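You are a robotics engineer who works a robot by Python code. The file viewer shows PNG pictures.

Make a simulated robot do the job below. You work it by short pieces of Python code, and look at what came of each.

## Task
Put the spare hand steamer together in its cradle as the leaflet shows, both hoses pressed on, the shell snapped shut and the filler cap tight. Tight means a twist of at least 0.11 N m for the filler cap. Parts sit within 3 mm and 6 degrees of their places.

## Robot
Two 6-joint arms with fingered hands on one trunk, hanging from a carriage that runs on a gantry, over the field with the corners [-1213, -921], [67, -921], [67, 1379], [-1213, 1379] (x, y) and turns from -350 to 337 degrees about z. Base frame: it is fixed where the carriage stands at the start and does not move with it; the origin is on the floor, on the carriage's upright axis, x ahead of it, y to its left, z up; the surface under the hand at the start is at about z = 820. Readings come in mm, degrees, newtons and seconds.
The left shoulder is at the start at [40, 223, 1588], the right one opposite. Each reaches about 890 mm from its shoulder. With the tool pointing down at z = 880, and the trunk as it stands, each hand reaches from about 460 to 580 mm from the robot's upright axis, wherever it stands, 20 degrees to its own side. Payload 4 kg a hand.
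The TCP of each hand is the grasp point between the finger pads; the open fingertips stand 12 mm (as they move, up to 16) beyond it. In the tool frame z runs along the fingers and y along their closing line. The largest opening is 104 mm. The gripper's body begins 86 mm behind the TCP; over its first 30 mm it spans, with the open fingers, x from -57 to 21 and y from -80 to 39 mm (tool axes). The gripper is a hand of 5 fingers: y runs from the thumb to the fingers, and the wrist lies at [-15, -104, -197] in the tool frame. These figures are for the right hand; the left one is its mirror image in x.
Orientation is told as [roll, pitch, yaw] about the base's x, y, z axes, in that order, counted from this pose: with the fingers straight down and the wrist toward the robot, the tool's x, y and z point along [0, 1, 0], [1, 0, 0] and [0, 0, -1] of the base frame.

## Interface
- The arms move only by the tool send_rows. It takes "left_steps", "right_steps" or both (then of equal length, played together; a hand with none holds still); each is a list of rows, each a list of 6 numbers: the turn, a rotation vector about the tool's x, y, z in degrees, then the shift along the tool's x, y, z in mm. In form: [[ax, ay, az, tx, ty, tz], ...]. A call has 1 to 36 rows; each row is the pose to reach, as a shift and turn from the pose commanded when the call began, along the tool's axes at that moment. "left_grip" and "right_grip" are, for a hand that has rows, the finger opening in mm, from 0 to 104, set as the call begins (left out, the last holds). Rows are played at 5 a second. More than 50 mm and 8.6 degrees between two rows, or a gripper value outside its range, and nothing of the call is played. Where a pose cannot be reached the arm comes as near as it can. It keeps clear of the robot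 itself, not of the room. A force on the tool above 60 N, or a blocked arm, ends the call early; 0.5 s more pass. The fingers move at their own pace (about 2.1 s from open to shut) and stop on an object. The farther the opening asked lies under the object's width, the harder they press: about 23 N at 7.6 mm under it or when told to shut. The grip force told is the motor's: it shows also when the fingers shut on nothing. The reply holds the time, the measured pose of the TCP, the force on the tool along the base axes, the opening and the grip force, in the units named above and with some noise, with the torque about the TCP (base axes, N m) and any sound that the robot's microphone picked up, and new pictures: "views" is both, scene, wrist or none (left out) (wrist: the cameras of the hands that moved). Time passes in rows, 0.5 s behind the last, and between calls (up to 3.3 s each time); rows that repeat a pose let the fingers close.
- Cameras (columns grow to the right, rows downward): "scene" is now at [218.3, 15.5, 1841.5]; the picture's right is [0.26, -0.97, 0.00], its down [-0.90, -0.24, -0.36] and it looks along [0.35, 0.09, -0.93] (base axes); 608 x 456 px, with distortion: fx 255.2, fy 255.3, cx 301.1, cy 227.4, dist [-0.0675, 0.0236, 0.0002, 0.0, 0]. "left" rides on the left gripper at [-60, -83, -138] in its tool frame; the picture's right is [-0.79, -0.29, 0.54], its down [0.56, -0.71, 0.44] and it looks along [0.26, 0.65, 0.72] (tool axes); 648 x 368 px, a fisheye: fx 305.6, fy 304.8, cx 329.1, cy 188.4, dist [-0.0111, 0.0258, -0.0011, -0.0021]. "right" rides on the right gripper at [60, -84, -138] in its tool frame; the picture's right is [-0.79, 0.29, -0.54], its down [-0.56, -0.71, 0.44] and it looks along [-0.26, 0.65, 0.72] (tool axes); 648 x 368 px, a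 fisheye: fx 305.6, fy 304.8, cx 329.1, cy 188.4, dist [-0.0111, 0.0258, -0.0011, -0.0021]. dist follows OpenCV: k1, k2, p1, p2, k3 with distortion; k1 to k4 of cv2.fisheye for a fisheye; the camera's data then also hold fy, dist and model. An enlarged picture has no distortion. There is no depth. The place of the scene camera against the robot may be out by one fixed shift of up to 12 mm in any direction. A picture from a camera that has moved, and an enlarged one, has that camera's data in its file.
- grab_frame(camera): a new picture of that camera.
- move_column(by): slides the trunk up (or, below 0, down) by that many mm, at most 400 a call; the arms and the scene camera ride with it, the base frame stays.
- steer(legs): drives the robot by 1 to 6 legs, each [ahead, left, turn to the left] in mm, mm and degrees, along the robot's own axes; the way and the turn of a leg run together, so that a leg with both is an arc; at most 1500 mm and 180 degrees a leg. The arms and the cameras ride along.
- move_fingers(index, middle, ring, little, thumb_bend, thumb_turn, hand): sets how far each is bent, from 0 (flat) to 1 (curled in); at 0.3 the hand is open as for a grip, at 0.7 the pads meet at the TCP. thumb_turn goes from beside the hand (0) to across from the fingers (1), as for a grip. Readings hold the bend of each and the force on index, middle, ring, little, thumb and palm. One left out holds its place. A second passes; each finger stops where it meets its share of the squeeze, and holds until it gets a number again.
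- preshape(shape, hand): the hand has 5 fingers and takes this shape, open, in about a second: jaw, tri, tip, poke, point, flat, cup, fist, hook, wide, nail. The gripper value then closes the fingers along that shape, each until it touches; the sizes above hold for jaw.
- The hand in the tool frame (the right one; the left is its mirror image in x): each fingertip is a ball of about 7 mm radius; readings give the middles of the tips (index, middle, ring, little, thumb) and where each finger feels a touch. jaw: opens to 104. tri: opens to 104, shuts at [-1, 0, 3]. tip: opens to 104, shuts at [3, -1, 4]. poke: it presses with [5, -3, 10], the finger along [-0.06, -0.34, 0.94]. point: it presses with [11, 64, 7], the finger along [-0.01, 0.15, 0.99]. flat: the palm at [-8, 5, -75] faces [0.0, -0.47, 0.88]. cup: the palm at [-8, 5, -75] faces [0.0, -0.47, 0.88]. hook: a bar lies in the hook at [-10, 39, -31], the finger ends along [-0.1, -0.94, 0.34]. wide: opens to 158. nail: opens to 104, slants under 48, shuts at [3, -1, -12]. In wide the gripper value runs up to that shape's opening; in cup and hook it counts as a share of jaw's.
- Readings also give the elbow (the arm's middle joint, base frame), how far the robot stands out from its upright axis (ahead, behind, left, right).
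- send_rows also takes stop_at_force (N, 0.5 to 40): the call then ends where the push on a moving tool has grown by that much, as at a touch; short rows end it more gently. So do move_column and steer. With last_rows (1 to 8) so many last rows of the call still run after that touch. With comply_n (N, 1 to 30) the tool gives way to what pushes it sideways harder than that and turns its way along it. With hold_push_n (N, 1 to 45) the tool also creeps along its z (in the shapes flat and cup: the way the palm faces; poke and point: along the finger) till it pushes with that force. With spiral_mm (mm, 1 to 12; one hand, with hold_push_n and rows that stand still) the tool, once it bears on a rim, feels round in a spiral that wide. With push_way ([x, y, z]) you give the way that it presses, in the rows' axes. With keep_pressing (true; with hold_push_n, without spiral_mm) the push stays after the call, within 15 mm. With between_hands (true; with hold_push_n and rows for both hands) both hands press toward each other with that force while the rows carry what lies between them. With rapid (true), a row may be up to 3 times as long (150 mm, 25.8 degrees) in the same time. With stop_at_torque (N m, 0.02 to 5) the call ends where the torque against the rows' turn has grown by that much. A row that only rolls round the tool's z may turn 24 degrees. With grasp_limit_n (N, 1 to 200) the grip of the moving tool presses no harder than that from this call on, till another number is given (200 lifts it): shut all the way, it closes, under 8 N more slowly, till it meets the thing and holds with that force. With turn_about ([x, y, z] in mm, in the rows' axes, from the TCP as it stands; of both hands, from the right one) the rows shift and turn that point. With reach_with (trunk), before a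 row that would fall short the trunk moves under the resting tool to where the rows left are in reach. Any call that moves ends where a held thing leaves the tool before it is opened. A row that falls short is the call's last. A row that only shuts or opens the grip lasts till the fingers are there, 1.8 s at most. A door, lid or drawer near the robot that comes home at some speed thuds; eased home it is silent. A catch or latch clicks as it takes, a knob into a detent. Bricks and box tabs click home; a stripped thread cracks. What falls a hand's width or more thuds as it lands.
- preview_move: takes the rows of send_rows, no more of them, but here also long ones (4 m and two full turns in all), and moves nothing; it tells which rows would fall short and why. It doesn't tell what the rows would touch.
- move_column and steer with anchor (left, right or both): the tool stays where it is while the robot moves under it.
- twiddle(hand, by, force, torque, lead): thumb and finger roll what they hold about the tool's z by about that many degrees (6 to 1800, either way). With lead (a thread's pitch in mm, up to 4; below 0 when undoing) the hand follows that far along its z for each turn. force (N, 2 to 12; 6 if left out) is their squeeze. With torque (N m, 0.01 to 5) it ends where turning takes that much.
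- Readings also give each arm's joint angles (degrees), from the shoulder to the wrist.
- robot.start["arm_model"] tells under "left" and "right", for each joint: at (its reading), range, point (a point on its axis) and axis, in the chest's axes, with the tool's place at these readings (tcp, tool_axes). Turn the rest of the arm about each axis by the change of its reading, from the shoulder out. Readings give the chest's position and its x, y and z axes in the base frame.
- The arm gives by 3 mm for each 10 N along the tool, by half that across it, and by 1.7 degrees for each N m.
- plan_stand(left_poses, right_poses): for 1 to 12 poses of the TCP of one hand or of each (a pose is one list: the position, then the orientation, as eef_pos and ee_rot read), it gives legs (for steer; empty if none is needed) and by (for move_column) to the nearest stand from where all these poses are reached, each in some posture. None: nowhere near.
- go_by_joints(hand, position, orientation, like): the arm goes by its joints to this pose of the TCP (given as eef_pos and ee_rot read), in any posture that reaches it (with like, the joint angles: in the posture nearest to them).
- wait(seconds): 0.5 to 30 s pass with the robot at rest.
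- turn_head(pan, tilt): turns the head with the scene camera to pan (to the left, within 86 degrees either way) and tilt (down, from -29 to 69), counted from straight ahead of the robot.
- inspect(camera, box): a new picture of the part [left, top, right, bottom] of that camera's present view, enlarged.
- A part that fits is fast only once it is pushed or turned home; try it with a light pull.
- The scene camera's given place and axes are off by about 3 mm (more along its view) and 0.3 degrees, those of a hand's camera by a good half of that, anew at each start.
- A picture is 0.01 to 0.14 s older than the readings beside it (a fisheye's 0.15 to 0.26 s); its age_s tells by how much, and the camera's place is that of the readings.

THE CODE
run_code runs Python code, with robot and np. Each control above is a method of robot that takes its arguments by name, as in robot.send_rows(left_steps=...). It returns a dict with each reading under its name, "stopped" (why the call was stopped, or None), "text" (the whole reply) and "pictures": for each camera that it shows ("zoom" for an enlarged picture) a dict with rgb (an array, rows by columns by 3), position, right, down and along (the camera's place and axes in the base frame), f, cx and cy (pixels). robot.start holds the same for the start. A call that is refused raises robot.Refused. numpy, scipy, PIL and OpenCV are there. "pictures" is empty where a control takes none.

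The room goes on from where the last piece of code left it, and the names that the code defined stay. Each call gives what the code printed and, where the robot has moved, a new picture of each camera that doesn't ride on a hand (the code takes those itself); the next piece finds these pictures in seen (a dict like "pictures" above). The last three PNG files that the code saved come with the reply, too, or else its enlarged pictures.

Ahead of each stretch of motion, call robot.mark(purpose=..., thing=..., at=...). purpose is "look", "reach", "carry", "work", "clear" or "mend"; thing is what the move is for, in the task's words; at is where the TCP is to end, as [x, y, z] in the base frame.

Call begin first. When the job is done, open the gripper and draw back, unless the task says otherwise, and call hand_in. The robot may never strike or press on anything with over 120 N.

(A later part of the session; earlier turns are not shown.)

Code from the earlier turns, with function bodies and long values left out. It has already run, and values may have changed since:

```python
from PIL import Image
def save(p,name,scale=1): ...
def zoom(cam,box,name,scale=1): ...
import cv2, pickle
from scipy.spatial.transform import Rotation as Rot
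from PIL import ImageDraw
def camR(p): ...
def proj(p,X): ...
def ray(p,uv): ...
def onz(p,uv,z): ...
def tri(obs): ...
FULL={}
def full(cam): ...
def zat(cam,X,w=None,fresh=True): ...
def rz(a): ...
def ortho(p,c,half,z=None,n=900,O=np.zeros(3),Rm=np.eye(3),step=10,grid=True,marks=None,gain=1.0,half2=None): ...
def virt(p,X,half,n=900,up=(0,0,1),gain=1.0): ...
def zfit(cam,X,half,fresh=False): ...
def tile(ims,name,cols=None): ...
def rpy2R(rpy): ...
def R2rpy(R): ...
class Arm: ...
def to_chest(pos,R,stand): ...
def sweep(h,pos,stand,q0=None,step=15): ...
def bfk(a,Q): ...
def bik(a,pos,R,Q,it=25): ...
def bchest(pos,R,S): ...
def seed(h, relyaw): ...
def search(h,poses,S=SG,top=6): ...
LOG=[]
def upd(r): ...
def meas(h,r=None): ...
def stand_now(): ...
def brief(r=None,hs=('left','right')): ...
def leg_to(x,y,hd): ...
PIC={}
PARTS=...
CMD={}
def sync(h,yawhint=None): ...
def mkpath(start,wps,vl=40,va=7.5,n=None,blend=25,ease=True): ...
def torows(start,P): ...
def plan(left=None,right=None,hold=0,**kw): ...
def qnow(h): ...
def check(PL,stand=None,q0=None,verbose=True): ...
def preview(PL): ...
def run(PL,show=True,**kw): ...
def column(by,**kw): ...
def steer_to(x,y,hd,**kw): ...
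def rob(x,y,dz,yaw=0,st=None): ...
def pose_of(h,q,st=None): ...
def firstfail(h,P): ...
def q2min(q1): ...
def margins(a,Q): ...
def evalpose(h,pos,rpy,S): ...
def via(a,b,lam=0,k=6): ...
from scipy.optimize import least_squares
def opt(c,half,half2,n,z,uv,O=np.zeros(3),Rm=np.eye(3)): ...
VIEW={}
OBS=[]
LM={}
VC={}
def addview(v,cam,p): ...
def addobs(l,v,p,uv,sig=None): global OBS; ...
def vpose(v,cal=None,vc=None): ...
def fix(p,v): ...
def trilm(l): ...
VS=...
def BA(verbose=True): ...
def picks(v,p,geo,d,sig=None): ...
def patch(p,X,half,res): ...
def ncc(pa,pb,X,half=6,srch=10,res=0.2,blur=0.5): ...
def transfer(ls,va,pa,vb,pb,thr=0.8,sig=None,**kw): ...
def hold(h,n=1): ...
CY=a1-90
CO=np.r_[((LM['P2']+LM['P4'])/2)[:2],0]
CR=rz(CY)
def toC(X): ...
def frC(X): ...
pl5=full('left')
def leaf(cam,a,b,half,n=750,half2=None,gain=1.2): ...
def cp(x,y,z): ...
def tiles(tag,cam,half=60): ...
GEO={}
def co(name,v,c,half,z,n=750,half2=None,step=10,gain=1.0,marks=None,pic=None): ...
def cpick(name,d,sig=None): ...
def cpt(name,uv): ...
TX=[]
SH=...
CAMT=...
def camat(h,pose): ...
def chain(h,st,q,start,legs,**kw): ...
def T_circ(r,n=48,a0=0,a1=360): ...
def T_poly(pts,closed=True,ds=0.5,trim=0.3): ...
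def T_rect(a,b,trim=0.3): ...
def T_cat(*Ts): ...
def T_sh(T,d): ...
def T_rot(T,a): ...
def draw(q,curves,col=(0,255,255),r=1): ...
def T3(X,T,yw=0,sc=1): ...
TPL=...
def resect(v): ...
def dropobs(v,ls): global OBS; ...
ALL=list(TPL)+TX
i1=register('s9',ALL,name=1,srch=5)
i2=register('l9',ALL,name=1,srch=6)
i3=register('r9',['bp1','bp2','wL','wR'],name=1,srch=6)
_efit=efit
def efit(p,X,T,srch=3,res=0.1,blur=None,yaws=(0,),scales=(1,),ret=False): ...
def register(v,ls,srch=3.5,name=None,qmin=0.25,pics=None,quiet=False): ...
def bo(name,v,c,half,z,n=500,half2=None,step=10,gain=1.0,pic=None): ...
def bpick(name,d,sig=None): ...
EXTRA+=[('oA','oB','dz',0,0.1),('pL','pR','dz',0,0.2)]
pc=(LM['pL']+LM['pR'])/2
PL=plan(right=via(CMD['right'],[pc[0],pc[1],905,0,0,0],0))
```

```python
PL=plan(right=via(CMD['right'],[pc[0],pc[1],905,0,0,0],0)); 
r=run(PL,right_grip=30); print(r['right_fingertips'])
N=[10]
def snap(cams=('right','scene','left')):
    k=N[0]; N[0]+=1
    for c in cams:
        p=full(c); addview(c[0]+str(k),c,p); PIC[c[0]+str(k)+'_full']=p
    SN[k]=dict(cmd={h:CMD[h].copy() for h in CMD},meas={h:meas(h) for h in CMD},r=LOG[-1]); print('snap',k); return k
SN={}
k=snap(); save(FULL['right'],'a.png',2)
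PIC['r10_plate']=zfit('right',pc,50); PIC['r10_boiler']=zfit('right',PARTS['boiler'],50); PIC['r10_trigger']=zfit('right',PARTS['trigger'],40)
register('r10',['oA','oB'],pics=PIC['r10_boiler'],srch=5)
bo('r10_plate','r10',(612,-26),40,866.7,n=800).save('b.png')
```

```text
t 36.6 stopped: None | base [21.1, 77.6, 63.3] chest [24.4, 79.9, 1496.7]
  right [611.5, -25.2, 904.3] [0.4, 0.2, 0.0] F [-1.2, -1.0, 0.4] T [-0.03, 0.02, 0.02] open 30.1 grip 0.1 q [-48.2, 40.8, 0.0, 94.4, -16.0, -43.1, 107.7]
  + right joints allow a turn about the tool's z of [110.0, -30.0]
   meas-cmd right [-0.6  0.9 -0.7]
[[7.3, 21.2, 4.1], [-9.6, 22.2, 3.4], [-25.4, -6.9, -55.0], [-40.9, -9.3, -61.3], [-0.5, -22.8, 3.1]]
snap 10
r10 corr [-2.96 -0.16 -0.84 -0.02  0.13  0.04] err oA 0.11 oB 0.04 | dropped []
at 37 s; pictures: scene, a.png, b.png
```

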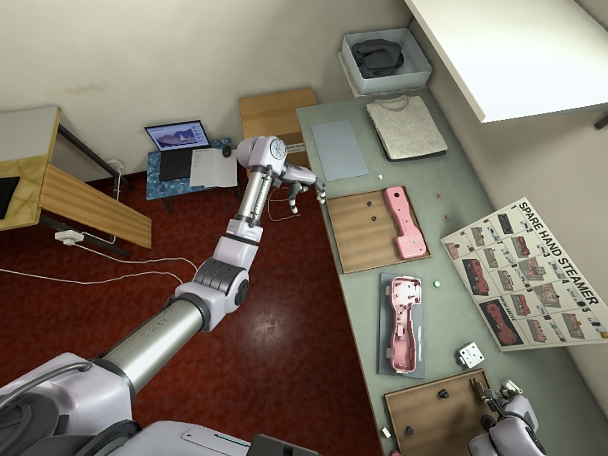

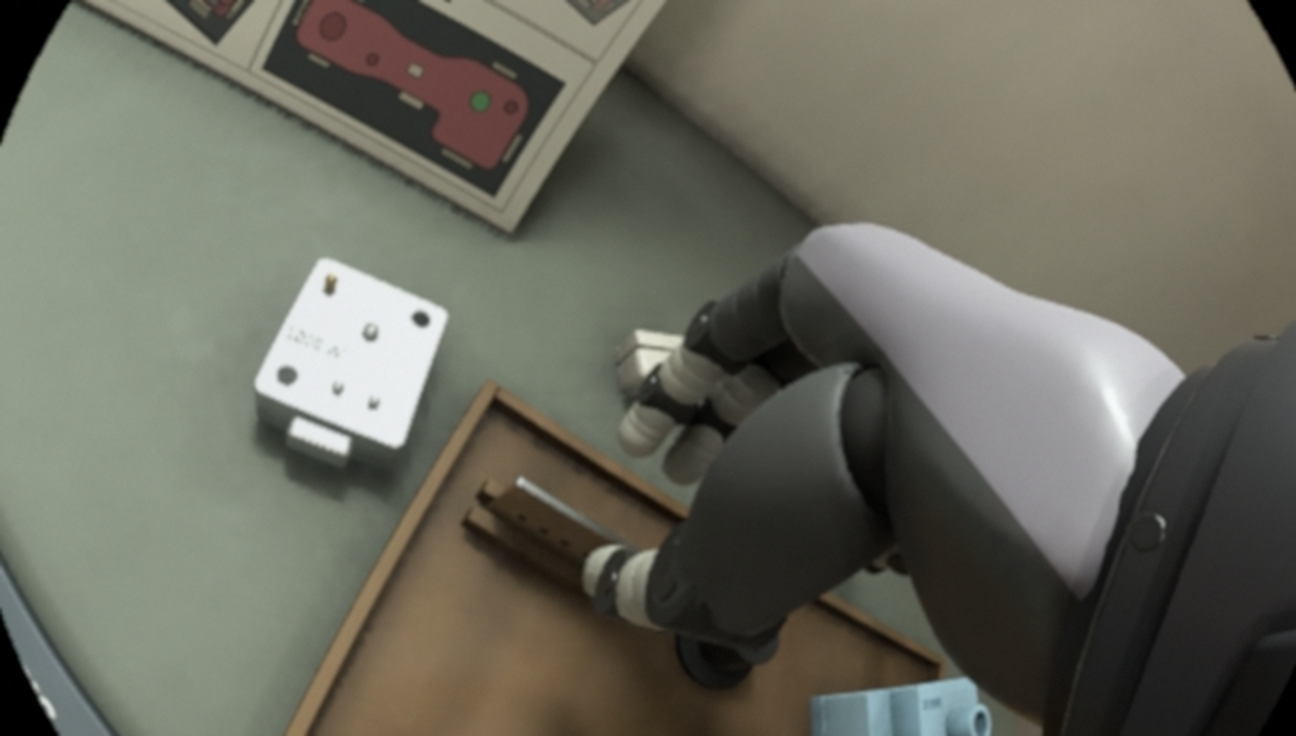

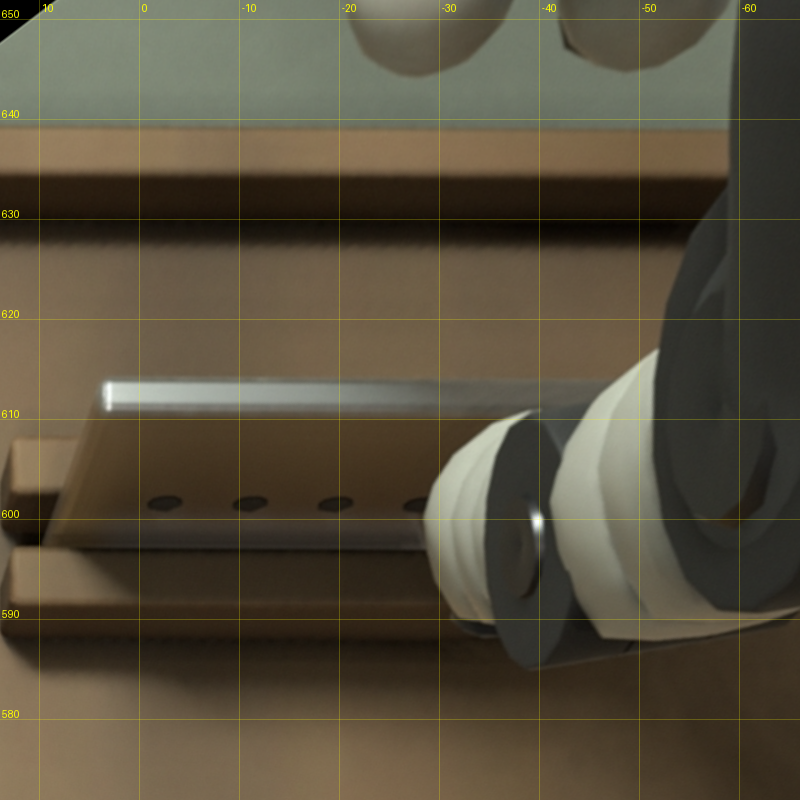

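```python
register('s10',['np1','np2','qc','wL','wR','tn1','cn1','cn2','oA','oB']+TX)
def tips(h,k,off=np.zeros(3)):
    p,R=SN[k]['meas'][h]; return np.array(SN[k]['r'][h+'_fingertips'])@R.T+p+off
def sph(q,X,r=7):
    a=X-q['position']; a/=np.linalg.norm(a); e1=np.cross(a,[0,0.1,1]); e1/=np.linalg.norm(e1); e2=np.cross(a,e1)
    t=np.linspace(0,2*np.pi,60); return X+r*(np.cos(t)[:,None]*e1+np.sin(t)[:,None]*e2)
VV={}
def vv(name,v,X,half,n=700,pic=None,gain=1.0,up=(0,0,1)):
    if pic is None: pic=PIC[name]=zfit(VIEW[v][0],X,half*1.25)
    q=virt(fix(pic,v),X,half,n=n,gain=gain,up=up); VV[name]=(v,q); return q
def vpick(name,d,sig=None):
    v,q=VV[name]
    for l,uv in d.items(): addobs(l,v,q,uv,sig)
Tp=tips('right',10); X=SN[10]['meas']['right'][0]
a=vv('r10_tips','r10',X,38); b=vv('s10_tips','s10',X,45)
tile([draw(q,[sph(q,t) for t in Tp[[0,1,4]]],r=2) for q in(a,b)],'a.png')
print(proj(a,Tp[[0,1,4]]),proj(b,Tp[[0,1,4]]))
```

```text
s10 corr [ 0.64 -0.39  0.08 -0.03 -0.03 -0.02] err np1 0.16 np2 0.32 qc 0.19 wL 0.13 wR 0.17 tn1 0.13 cn1 0.16 cn2 0.02 oA 0.17 oB 0.17 TX0 0.26 TX1 0.25 TX2 0.22 TX3 0.20 TX4 0.22 | dropped []
[[191.46 280.3 ]
 [307.24 208.1 ]
 [481.01 509.16]] [[216.01 278.51]
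 [322.77 215.45]
 [446.59 486.08]]
at 37 s; pictures: a.png
```

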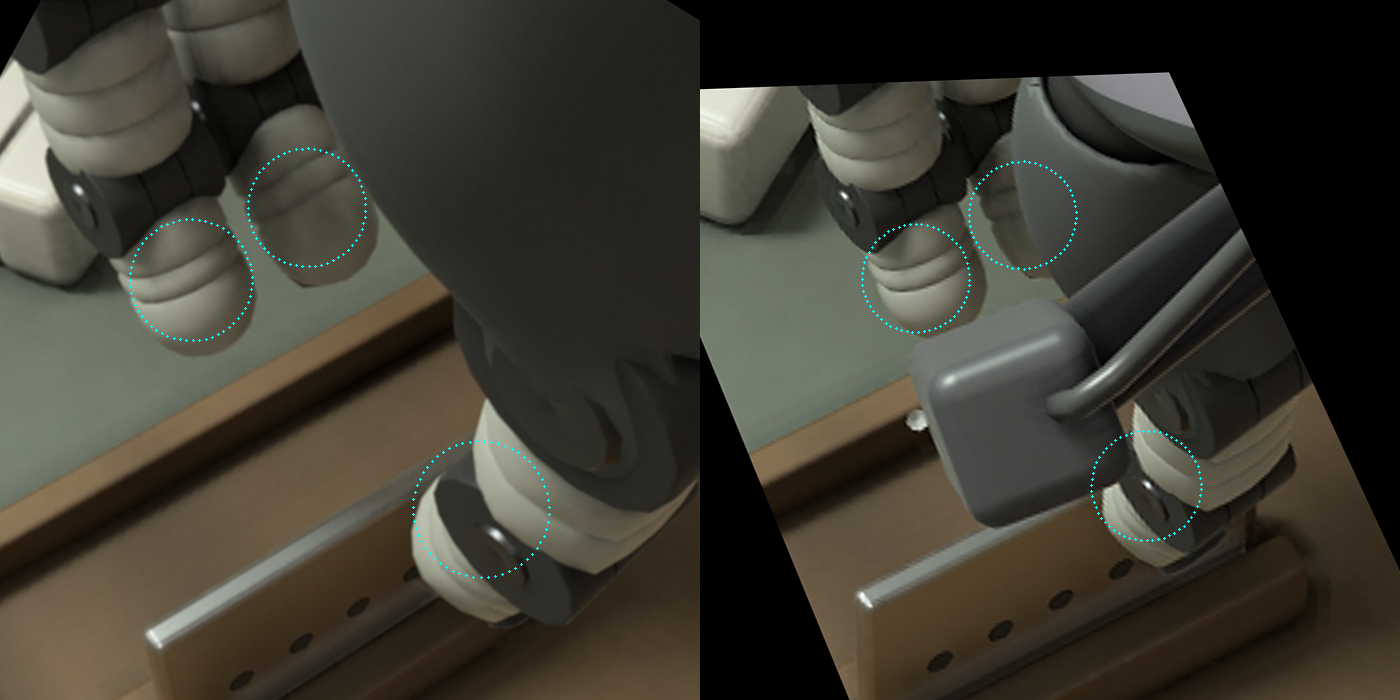

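```python
HE={'right':np.array([60.,-84,-138]),'left':np.array([-60.,-83.4,-138])}
def tcpvis(v):
    cam,P,R=VIEW[v]; w=VC[v]; Rn=Rot.from_rotvec(np.radians(w[3:])).as_matrix()@R; Rt=Rn@CAMT[cam][1].T
    return P+w[:3]-Rt@HE[cam],Rt
for k,v in ((10,'r10'),):
    G=SN[k]['meas']['right']; print(G[1].T@(VIEW[v][1]-G[0]))
p,R=tcpvis('r10'); print(p,R2rpy(R),CMD['right'])
Tp=np.array(SN[10]['r']['right_fingertips'])@R.T+p
q=VV['r10_tips'][1]; draw(q,[sph(q,t) for t in Tp[[0,1,4]]],r=2).save('a.png')
bpick('r10_plate',dict(pL=(103,395)))
print(cpt('r10_plate',(103,395)),cpt('r10_plate',(500,393)))
```

```text
[  60.98  -83.19 -140.39]
[608.75 -24.56 905.56] [ 0.38  0.42 -0.08] [612.05 -26.12 905.     0.     0.     0.  ]
[612.45   3.65 866.7 ] [612.65 -36.05 866.7 ]
at 37 s; pictures: a.png
```

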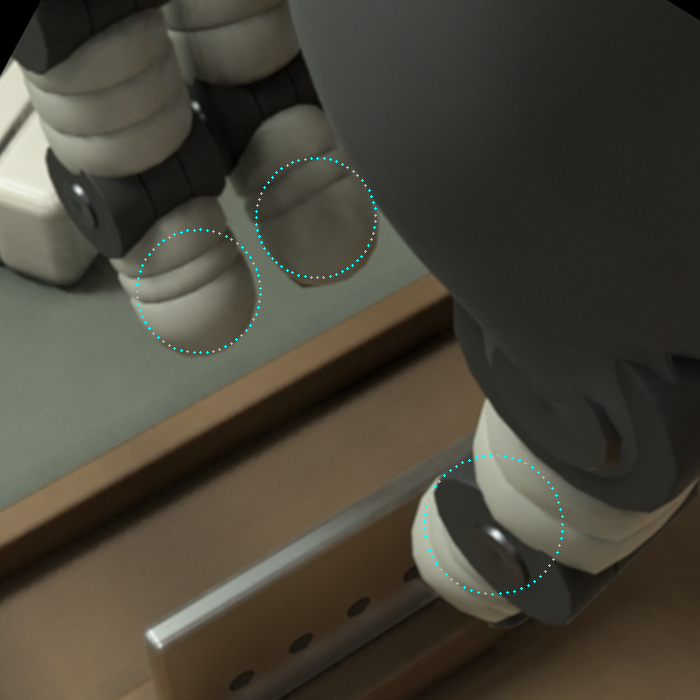

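```python
def err(v):
    h=VIEW[v][0]; k=int(v[1:]); p,R=tcpvis(v); return p-SN[k]['cmd'][h][:3]
e=err('r10'); T=np.r_[np.array([612.6,-26.1,863.3])-e,0,0,0.1]
PL=plan(right=[np.r_[T[:2],885,T[3:]],T],vl=15); r=run(PL)
r=run(hold('right',1),right_grip=0); print(r['right_fingertips'],r['right_finger forces'])
k=snap()
PIC['r11_boiler']=zfit('right',PARTS['boiler'],50); register('r11',['oA','oB'],pics=PIC['r11_boiler'],srch=5)
print(tcpvis('r11')[0],err('r11'))
PIC['r11_plate']=zfit('right',pc,45)
a=bo('r11_plate','r11',(612,-26),40,866.7,n=700); b=vv('r11v','r11',pc-[0,0,12],42,pic=PIC['r11_plate'])
tile([a,b],'a.png')
```

```text
t 38.0 stopped: None | base [21.1, 77.6, 63.3] chest [24.4, 79.9, 1496.7]
  right [615.7, -27.9, 861.4] [0.4, 0.2, 0.0] F [-0.4, -0.5, 0.0] T [-0.04, 0.01, 0.01] open 30.1 grip 0.0 q [-40.5, 34.2, 0.0, 83.3, -19.2, -37.0, 103.1]
  + right joints allow a turn about the tool's z of [120.0, -30.0]
   meas-cmd right [-0.2 -0.2 -1.3]
t 40.3 stopped: None | base [21.1, 77.6, 63.3] chest [24.6, 79.8, 1496.7]
  right [615.7, -27.7, 861.6] [0.4, 0.1, 0.0] F [1.1, 0.3, 0.0] T [0.0, -0.05, 0.01] open 0.6 grip 22.6 q [-40.5, 34.1, 0.0, 83.3, -19.5, -37.1, 103.2]
  + left_mean force [0.07, 0.03, 0.16]
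  + right_mean force [0.04, -0.16, 0.18]
  + right_touch [[5.5, 0.0, 4.4], [-10.5, 0.1, 1.9], None, None, [-0.2, -4.3, 1.7]]
  + right joints allow a turn about the tool's z of [120.0, -30.0]
   meas-cmd right [-0.2 -0.  -1.1]
[[6.1, 3.5, 3.3], [-10.3, 5.5, 2.1], [-25.9, -6.6, -61.9], [-41.6, -9.4, -66.4], [-0.1, -8.0, 2.5]] [12.4, 9.3, 0.1, 0.0, 20.2, 0.0]
snap 11
r11 corr [-0.84 -1.5  -0.54 -0.05  0.05 -0.06] err oA 0.05 oB 0.08 | dropped []
[613.57 -27.96 861.91] [-2.33 -0.29 -0.83]
at 40 s; pictures: scene, a.png
```

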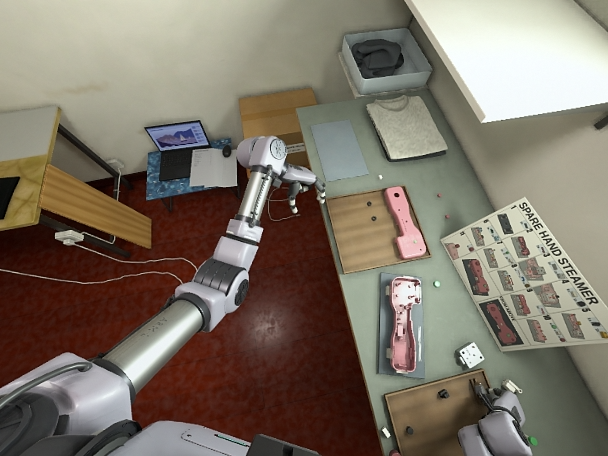

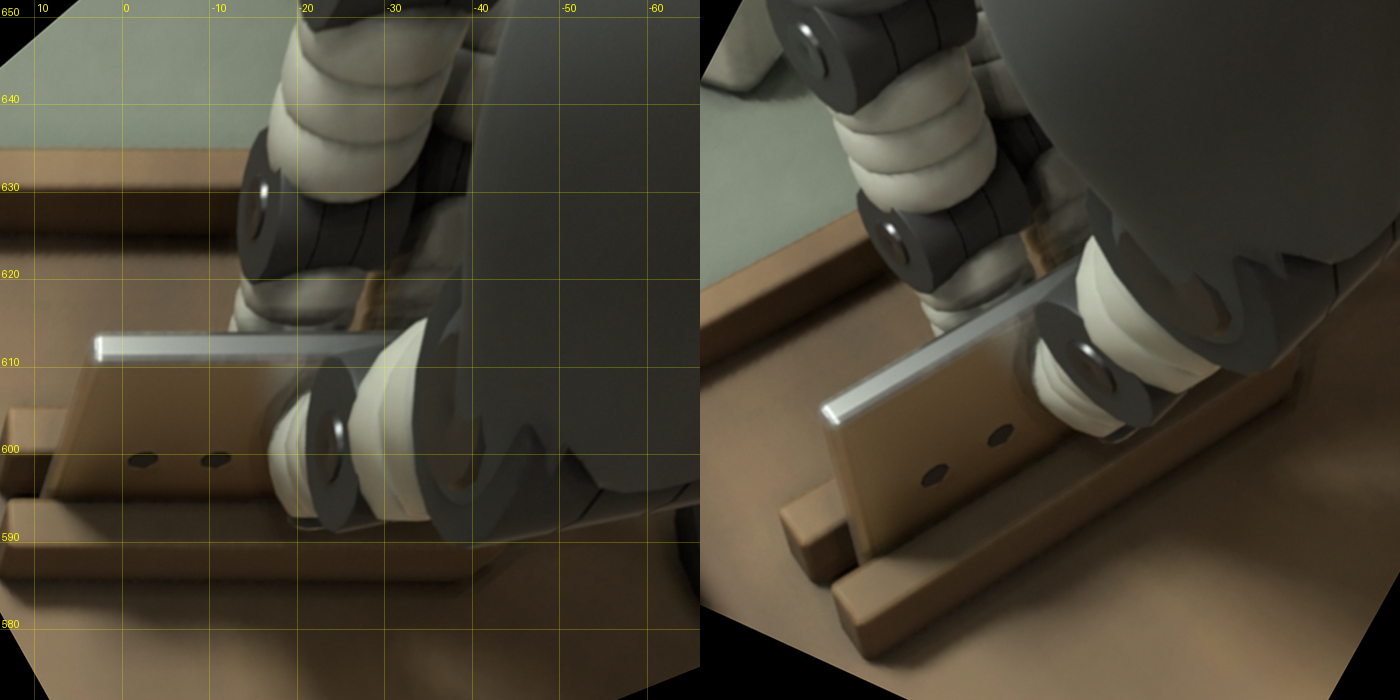

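```python
print(toC(fix(PIC['r9H'],'r9')['position']),toC(fix(PIC['l7H'],'l7')['position']))
a=co('r9H','r9',(44,104),14,870,half2=42,n=1500,step=5); b=co('l7H','l7',(44,104),14,870,half2=42,n=1500,step=5)
tile([a,b],'a.png',1)
c=CMD['right'].copy(); a=c.copy(); a[2]=925
Tt=np.r_[frC([45.0,106.1,916]),0,0,CY+180]
for lam in(-0.5,0,0.5):
    PL=plan(right=[a]+via(a,Tt+[0,0,9,0,0,0],lam)+[Tt],blend=20); check(PL)
```

```text
[ -73.54   57.97 1198.46] [ -66.53  123.41 1110.09]
right rows 25 margins [ 16.  43.  40. 100.  19.  65.] err 0.0 maxdq 13 qend [  17.   20.   68.   55.  -96. -104.] elbow [ 403.   72. 1197.] wrist [ 624.  290. 1113.]
right rows 25 margins [14. 43. 41. 93.  6. 64.] err 0.0 maxdq 17 qend [  17.   20.   68.   55.  -96. -104.] elbow [ 403.   72. 1197.] wrist [ 624.  290. 1113.]
right rows 25 margins [  0.   0.  23.   0. -18.   0.] err 315.8 maxdq 53 qend [ -66.  147.   73. -136.  -43.  172.] elbow [ 533.  178. 1586.] wrist [ 676.  283. 1330.]
at 40 s; pictures: a.png
```

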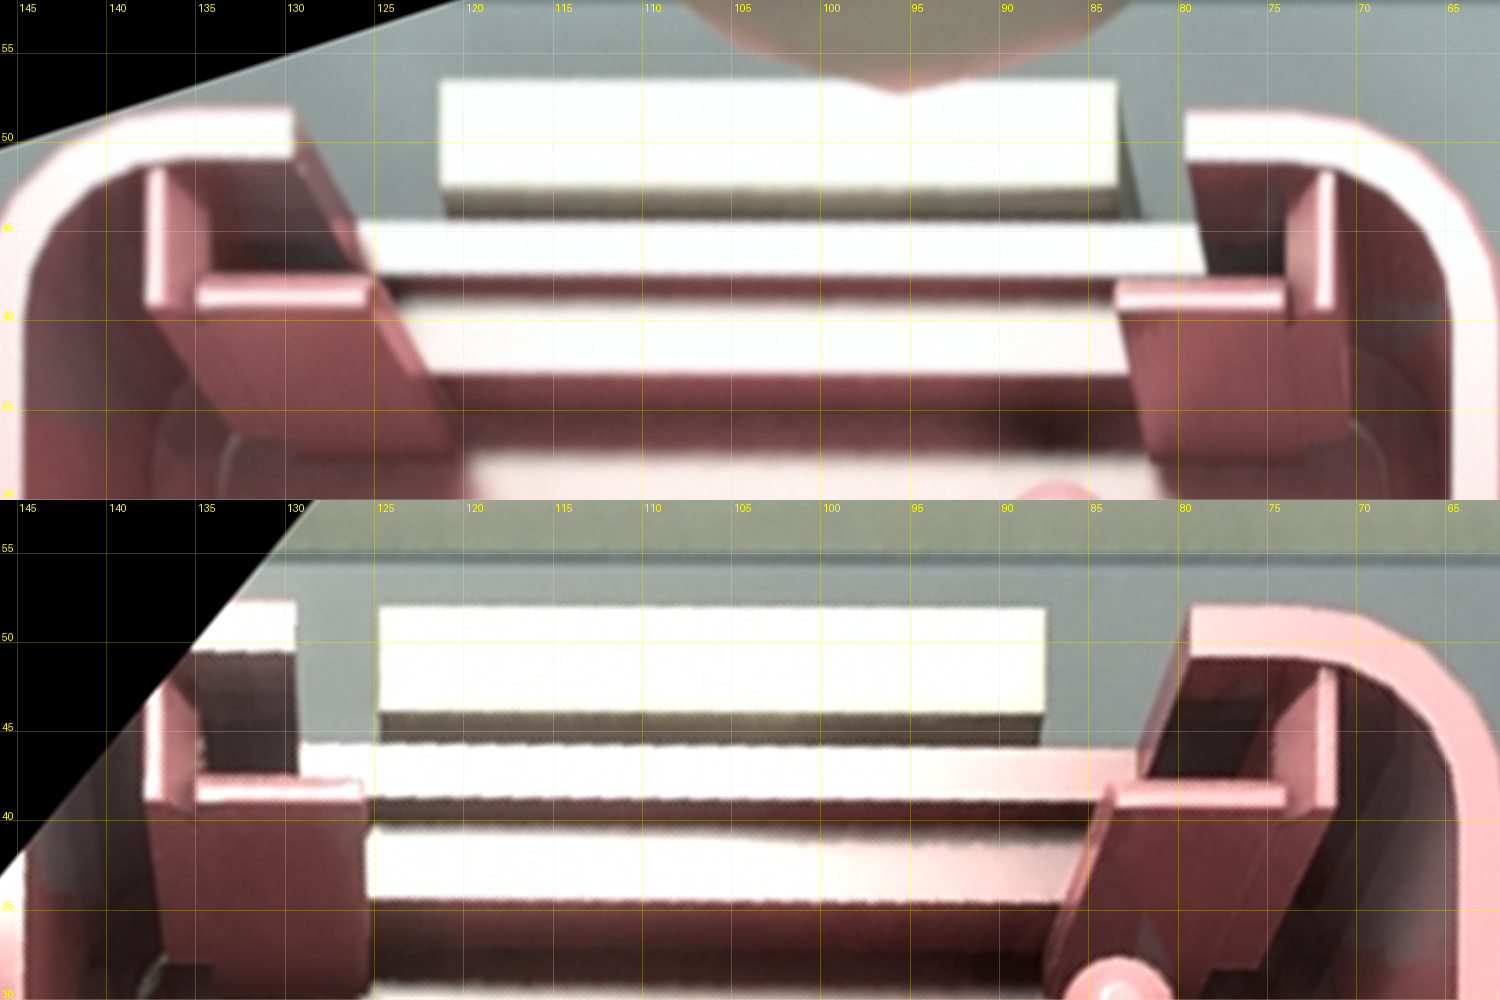

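```python
PL=plan(right=[a]+via(a,Tt+[0,0,9,0,0,0],-0.5)+[Tt],blend=20) if False else None
c=CMD['right'].copy(); a=c.copy(); a[2]=925
PL=plan(right=[a]+via(a,Tt+[0,0,9,0,0,0],-0.5)+[Tt],blend=20); p=preview(PL); assert 'every row' in p['text']
robot.mark(purpose='carry',thing='steam plate',at=[float(Tt[0]),float(Tt[1]),884])
r=run(PL); print(r['right_fingertips'])
k=snap(); save(FULL['right'],'a.png',2)
MK=['bp1','bp2','np1','np2','qc','wL','wR','tn1','cn1','cn2']
register('r12',MK+TX,srch=5); register('l12',MK,srch=5); register('s12',MK+TX)
X=frC([46,104.5,885])
tile([vv('r12v','r12',X,50,n=500),vv('l12v','l12',X,50,n=500),vv('s12v','s12',X,50,n=500)],'b.png')
p,R=tcpvis('r12'); print(toC(p),R2rpy(R),err('r12'))
```

```text
preview: every row is in reach
right fingertips at the last pose, as now bent (base frame): [[515.0, 306.0, 911.0], [519.0, 321.0, 913.0], [536.0, 332.0, 977.0], [544.0, 347.0, 982.0], [528.0, 308.0, 913.0]]
t 45.7 stopped: None | base [21.1, 77.6, 63.3] chest [24.4, 79.9, 1496.7]
  right [521.1, 309.6, 915.5] [0.1, -0.4, 161.0] F [0.5, -0.4, -0.5] T [-0.01, 0.0, -0.02] open 0.0 grip 23.2 q [17.0, 20.3, 0.0, 68.1, 55.4, -96.2, -104.2]
  + right_touch [[5.5, 1.6, 3.8], [-10.5, -1.0, 1.5], None, None, [0.0, -4.4, 3.2]]
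  + right joints allow a turn about the tool's z of [270.0, -70.0]
   meas-cmd right [ 0.7 -0.6 -0.5]
[[5.9, 4.2, 4.2], [-9.8, 3.8, 3.2], [-26.6, -4.1, -65.8], [-43.1, -7.7, -69.7], [0.8, -7.9, 2.2]]
snap 12
r12 corr [-1.04  0.81  3.05 -0.18  0.24 -0.47] err np1 0.45 np2 0.59 wR 0.13 tn1 0.05 cn2 0.33 TX0 0.25 TX1 0.10 TX2 0.12 TX3 0.40 | dropped ['bp1', 'bp2', 'qc', 'wL', 'cn1', 'TX4']
l12 corr [-0.23  2.17  0.55  0.05 -0.02  0.02] err bp1 0.06 np1 0.12 np2 0.02 qc 0.04 wL 0.13 wR 0.09 tn1 0.08 cn1 0.08 cn2 0.12 | dropped ['bp2']
s12 corr [ 0.17 -0.36  0.25 -0.03 -0.03  0.01] err bp2 0.52 np1 0.12 np2 0.35 qc 0.23 tn1 0.12 cn1 0.21 cn2 0.08 TX0 0.21 TX1 0.20 TX2 0.22 TX3 0.20 TX4 0.21 | dropped ['bp1', 'wL', 'wR']
[ 42.66 106.31 918.91] [  0.58  -0.38 160.56] [-2.15  0.96  2.91]
at 46 s; pictures: scene, a.png, b.png
```

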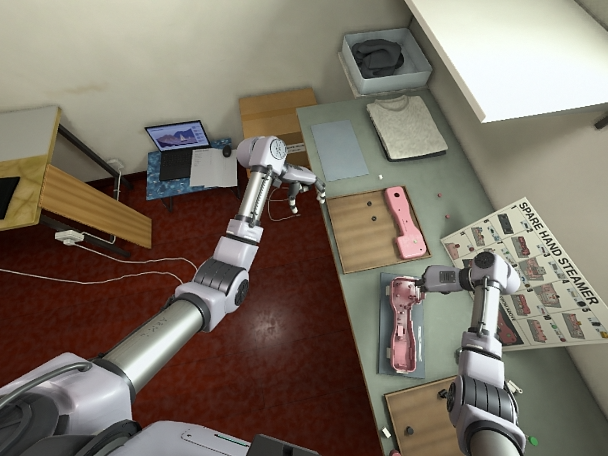

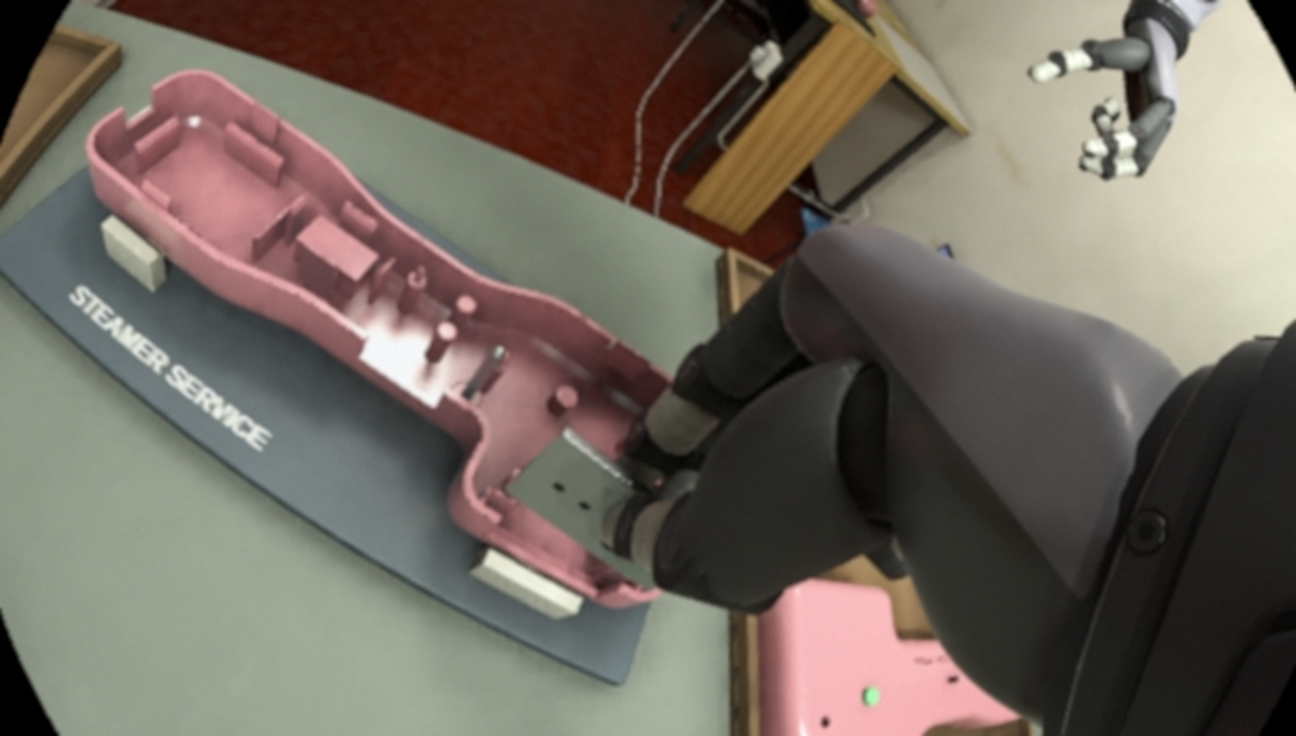

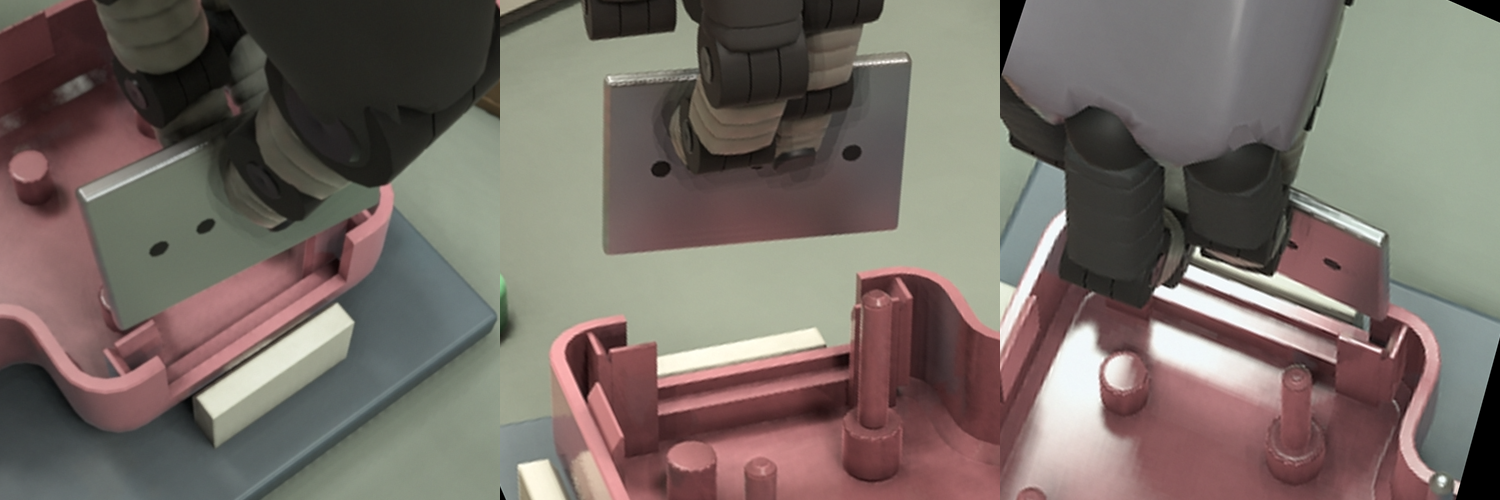

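```python
BA(); i=register('r12',['bp2','np1','np2','qc','wL','wR','tn1','cn1','cn2']+TX,srch=2,name=1); BA(); 
i=register('r12',['bp2','np1','np2','qc','wL','wR','tn1','cn1','cn2']+TX,srch=1.5,name=1); tile(i,'a.png',5)
for l in('bp1','bp2','wL','wR','cn1','qc','P2','np1'): print(l,toC(LM[l]))
X=frC([45,104.5,902])
tile([vv('r12v','r12',X,40,n=750,pic=PIC['r12v']),vv('l12v','l12',X,40,n=750,pic=PIC['l12v'],gain=1.3)],'b.png')
```

```text
rms/sig 0.47 bad [('P3', 'l1', np.float64(2.8)), ('np2', 'r12', np.float64(1.8)), ('P2', 'l1', np.float64(1.7)), ('TX3', 'r12', np.float64(1.6)), ('A4', 'l0', np.float64(1.5)), ('P4', 'l1', np.float64(1.5))]
scene [-0.42 -0.5   6.58  0.11 -0.12  0.12]
left [ 0.66 -1.79 -3.92  0.07  0.   -0.01]
right [ 0.71 -0.03 -2.31  0.   -0.02  0.36]
r12 corr [-1.04  0.01  2.03 -0.06  0.1  -0.34] err np1 0.17 np2 0.20 qc 0.51 wR 0.05 tn1 0.25 TX0 0.35 TX1 0.30 TX2 0.13 TX3 0.12 TX4 0.33 | dropped ['bp2', 'wL', 'cn1', 'cn2']
rms/sig 0.47 bad [('P3', 'l1', np.float64(2.8)), ('P2', 'l1', np.float64(1.8)), ('qc', 'r12', np.float64(1.6)), ('A4', 'l0', np.float64(1.6)), ('P4', 'l1', np.float64(1.5)), ('M1', 's0', np.float64(1.5))]
scene [-0.31 -0.42  6.43  0.12 -0.13  0.1 ]
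left [ 0.44 -1.7  -3.84  0.08  0.02 -0.03]
right [ 0.35 -0.82 -2.33 -0.16  0.07  0.31]
r12 corr [-0.78  0.18  2.19 -0.08  0.09 -0.36] err np1 0.13 np2 0.15 qc 0.25 wR 0.04 tn1 0.20 TX0 0.29 TX1 0.25 TX2 0.12 TX3 0.08 TX4 0.26 | dropped ['bp2', 'wL', 'cn1', 'cn2']
bp1 [ 24.97 124.28 852.94]
bp2 [-19.44  86.44 852.95]
wL [ 52.71 130.22 870.11]
wR [ 52.4   80.09 870.17]
cn1 [   2.52 -145.26  870.04]
qc [-13.93 -28.12 857.01]
P2 [  74.64 -164.46  831.74]
np1 [ -6.59  30.03 863.  ]
at 46 s; pictures: a.png, b.png
```

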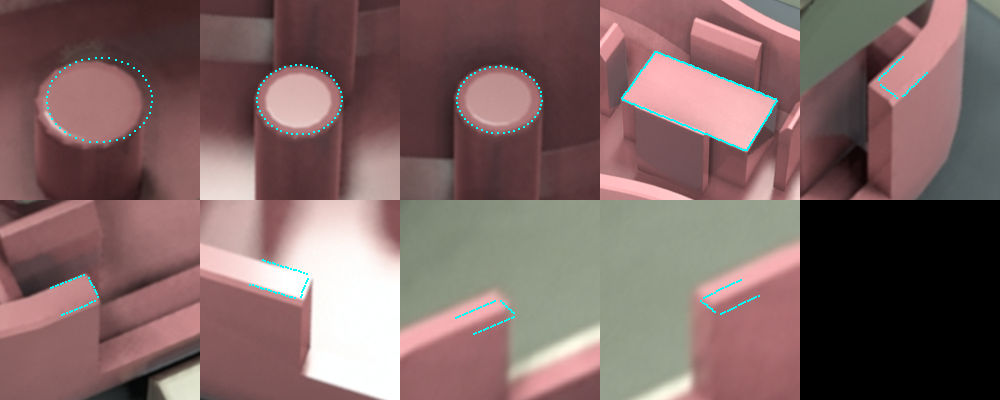

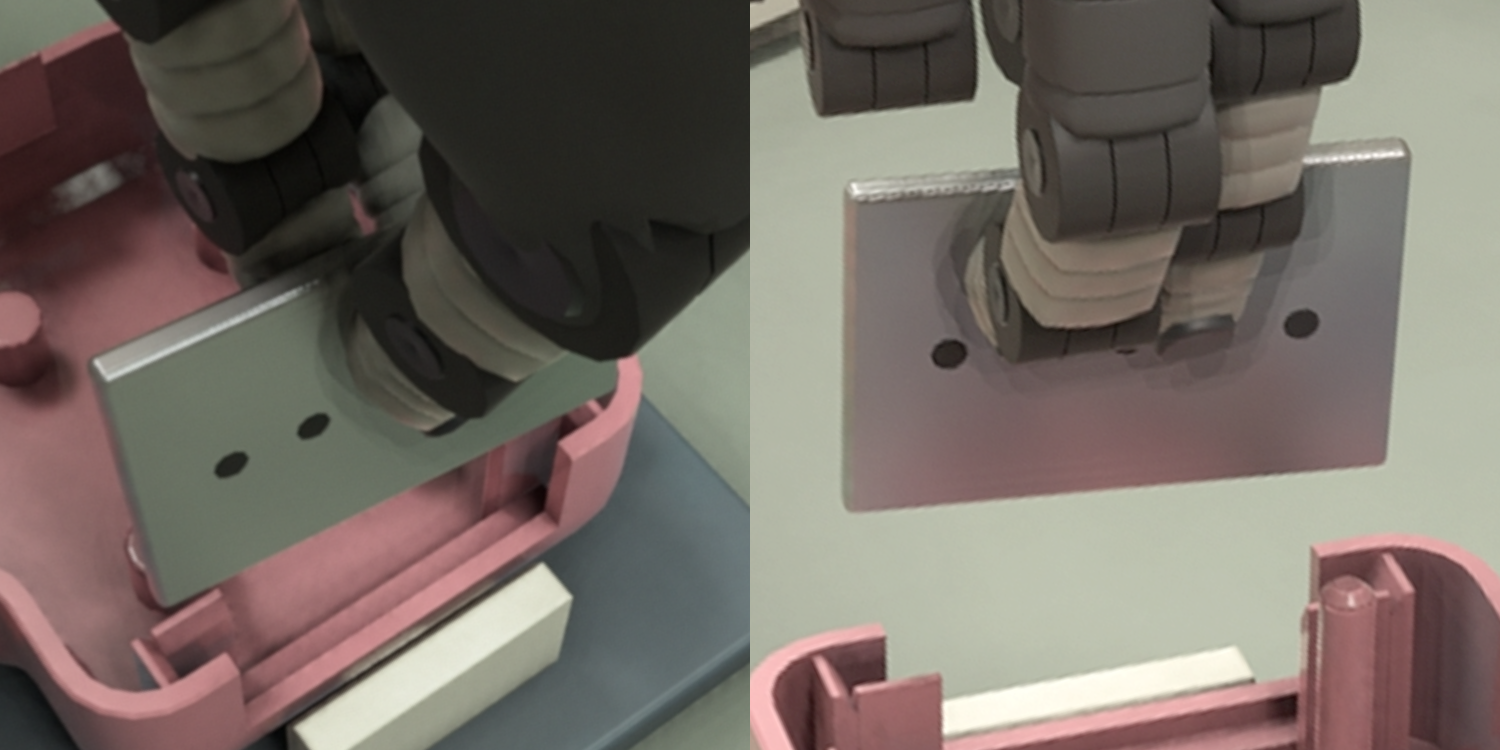

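```python
register('r12',['bp2','np1','np2','qc','wL','wR','tn1','cn1','cn2']+TX,srch=1.5,qmin=0.08,quiet=True)
z=zfit('right',LM['wL'],35); 
for l in('wL','bp2'):
    p=fix(zfit('right',LM[l],35),'r12'); Y,q=efit(p,LM[l],TPL[l],srch=1.5); addobs(l,'r12',p,proj(p,Y)[0],0.15); print(l,toC(Y)-toC(LM[l]),q)
BA(); BA()
print(resect('r12')); print(resect('l12'))
# tie the cradle frame to the shell: y along the shell's axis
d=(LM['wL']+LM['wR'])/2-(LM['cn1']+LM['cn2'])/2
print('axis',[np.degrees(np.arctan2(*(LM[a]-LM[b])[1::-1]))-90 for a,b in(('wL','wR'),('q1','q2'),('q4','q3'),('P4','P3'),('TX0','TX4'))])
ANCH=['bp1','bp2','np1','np2','qc','wL','wR','tn1','cn1','cn2']; REF={l:toC(LM[l]) for l in ANCH}
def anchor():
    global CO,CR,CY
    A=np.array([REF[l] for l in ANCH]); B=np.array([LM[l] for l in ANCH]); a=A-A.mean(0); b=B-B.mean(0)
    CY=np.degrees(np.arctan2((a[:,0]*b[:,1]-a[:,1]*b[:,0]).sum(),(a[:,:2]*b[:,:2]).sum())); CR=rz(CY); CO=B.mean(0)-CR@A.mean(0)
for l in SH+['qc']: print(l,toC(LM[l]).round(1),end='; ')
def fitpose(model,obs,x0,prior=None,extra0=(),sig=0.2,verbose=True):
    """model(extra)->dict of points in part frame; x=[cradle xyz, rx, ry, rz(deg), extra]; obs: (name, pic, uv)"""
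    rays=[(n,toC(q['position']),CR.T@ray(q,uv)) for n,q,uv in obs]
    x0=np.r_[x0,extra0].astype(float); pr=np.array(prior if prior is not None else [10]*len(x0),float)
    def pts(x): R=Rot.from_euler('xyz',x[3:6],degrees=True).as_matrix(); return {k:x[:3]+R@np.array(v,float) for k,v in model(x[6:]).items()}
    def f(x,raw=False):
        M=pts(x); r=[np.cross(M[n]-P,d) for n,P,d in rays]
        if raw: return np.linalg.norm(r,axis=1)
        return np.r_[np.ravel(r)/sig,(x-x0)/pr]
    s=least_squares(f,x0); x=s.x; sd=np.sqrt(np.diag(np.linalg.inv(s.jac.T@s.jac)))
    if verbose: print('pose',x.round(2),'sd',sd.round(2),'res',f(x,True).round(2))
    return x,pts(x)
def refix(name):
    v,q=VV[name]; base=PIC[name]; old=q
    # same pixels, newest camera correction
    return q
```

```text
wL [-0.31 -0.79  0.  ] 2.2167106
bp2 [ 0.11 -0.88  0.  ] 1.2954636
rms/sig 0.48 bad [('P3', 'l1', np.float64(2.8)), ('P2', 'l1', np.float64(1.7)), ('bp2', 's12', np.float64(1.7)), ('bp2', 'r12', np.float64(1.6)), ('A4', 'l0', np.float64(1.6)), ('P4', 'l1', np.float64(1.5))]
scene [-0.36 -0.51  6.74  0.11 -0.14  0.08]
left [ 0.59 -1.7  -3.74  0.06  0.   -0.04]
right [-0.23 -1.23 -2.76 -0.23  0.2   0.23]
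rms/sig 0.48 bad [('P3', 'l1', np.float64(2.8)), ('P2', 'l1', np.float64(1.7)), ('bp2', 's12', np.float64(1.7)), ('bp2', 'r12', np.float64(1.6)), ('A4', 'l0', np.float64(1.6)), ('P4', 'l1', np.float64(1.5))]
scene [-0.36 -0.51  6.74  0.11 -0.14  0.08]
left [ 0.59 -1.7  -3.74  0.06  0.   -0.04]
right [-0.23 -1.23 -2.77 -0.23  0.2   0.23]
{'np1': 0.07, 'np2': 0.09, 'qc': 0.22, 'wR': 0.17, 'tn1': 0.16, 'TX0': 0.26, 'TX1': 0.2, 'TX2': 0.08, 'TX3': 0.1, 'TX4': 0.22, 'wL': 0.23, 'bp2': 0.32}
{'bp1': 0.07, 'np1': 0.09, 'np2': 0.07, 'qc': 0.04, 'wL': 0.1, 'wR': 0.1, 'tn1': 0.09, 'cn1': 0.07, 'cn2': 0.09}
axis [np.float64(-19.18629073766388), np.float64(-19.02167049822839), np.float64(-19.11080030291963), np.float64(-18.87474225075418), np.float64(-18.81407630619782)]
bp1 [ 24.8 124.3 852.9]; bp2 [-19.6  86.4 852.9]; bpinA [ 24.9  86.3 883.3]; bpinB [-19.2 124.5 883.3]; wL [ 52.5 130.2 870. ]; wR [ 52.3  80.2 870. ]; rL [ 42.  126.4 869. ]; rR [ 41.6  84.  869.4]; cl1 [-42.3 108.4 875.5]; cl2 [-42.1  90.5 874.5]; np1 [ -6.7  30.1 863. ]; np2 [-22.6  30.1 863. ]; ppA [ -7.5  54.  870.1]; ppB [-18.7   7.9 870.1]; tpin [  9.7  50.2 894.2]; tn1 [ 21.   8. 870.]; tn2 [ 18.1   8.1 857.5]; q1 [ -6.1 -12.1 856.9]; q2 [ -6.1 -43.8 857. ]; q3 [-22.3 -43.8 857. ]; q4 [-22.2 -12.3 856.9]; fr1 [ -0.  -19.7 866. ]; fr2 [ -0.1 -36.5 866.1]; br1 [-28.  -19.7 865.8]; br2 [-28.1 -36.5 866. ]; hr1 [ -9.7  -4.3 866.1]; hr2 [-18.8  -4.3 866.2]; tr1 [ -9.9 -52.1 865.7]; tr2 [-18.7 -52.1 865.8]; kr1 [  5.9 -55.5 859. ]; er1 [   5.9 -131.4  858.9]; er2 [ -18.2 -131.5  858.8]; cn1 [   2.5 -145.2  869.9]; cn2 [ -14.4 -145.1  870. ]; kf1 [ 21.  -75.9 859.2]; kf2 [  20.9 -110.9  859.4]; qc [-14. -28. 857.];
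at 46 s; pictures: 342_zoom.png, 343_zoom.png, 344_zoom.png
```

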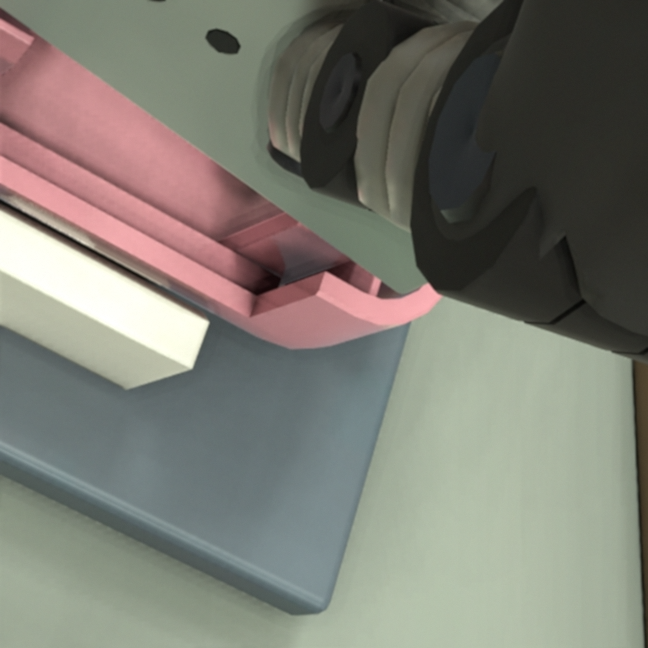

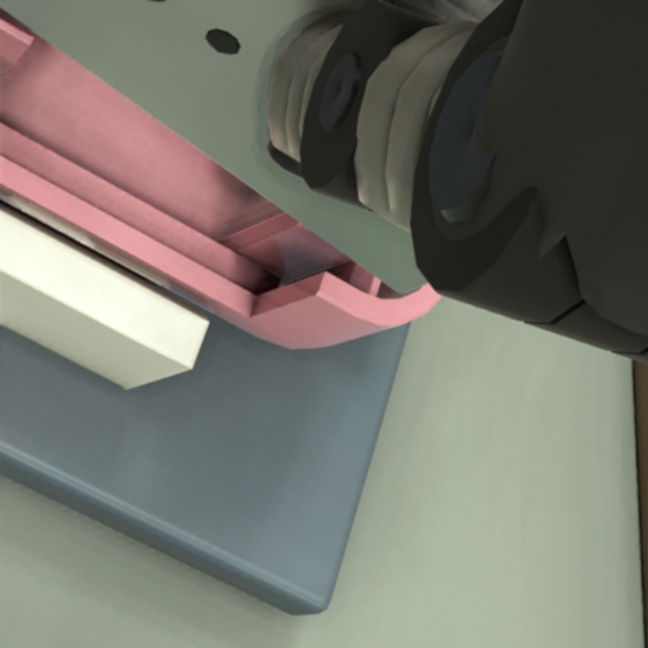

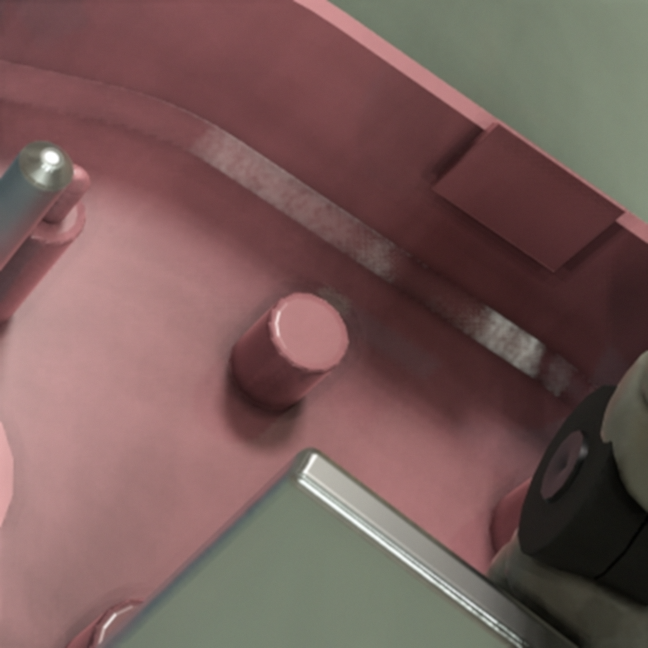

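```python
def vv(name,v,X,half,n=700,pic=None,gain=1.0,up=(0,0,1)):
    if pic is None: pic=zfit(VIEW[v][0],X,half*1.25)
    PIC[name]=pic; pf=fix(pic,v); q=virt(pf,X,half,n=n,gain=gain,up=up); VV[name]=(v,q,pf); return q
def vobs(name,uv):
    v,q,pf=VV[name]; return fix(PIC[name],v),proj(pf,q['position']+200*ray(q,uv))[0]
def vpick(name,d,sig=None):
    for l,uv in d.items(): p,u=vobs(name,uv); addobs(l,VV[name][0],p,u,sig)
def vo(name,**d): return [(k,)+vobs(name,uv) for k,uv in d.items()]
def vtri(*a):
    X,res=tri([vobs(n,uv) for n,uv in a]); return toC(X).round(2),res.round(2)
X=frC([45,104.5,902])
tile([vv('r12v','r12',X,40,n=750,pic=PIC['r12v']),vv('l12v','l12',X,40,n=750,pic=PIC['l12v'],gain=1.3)],'b.png')
```

```text
at 46 s; pictures: b.png
```

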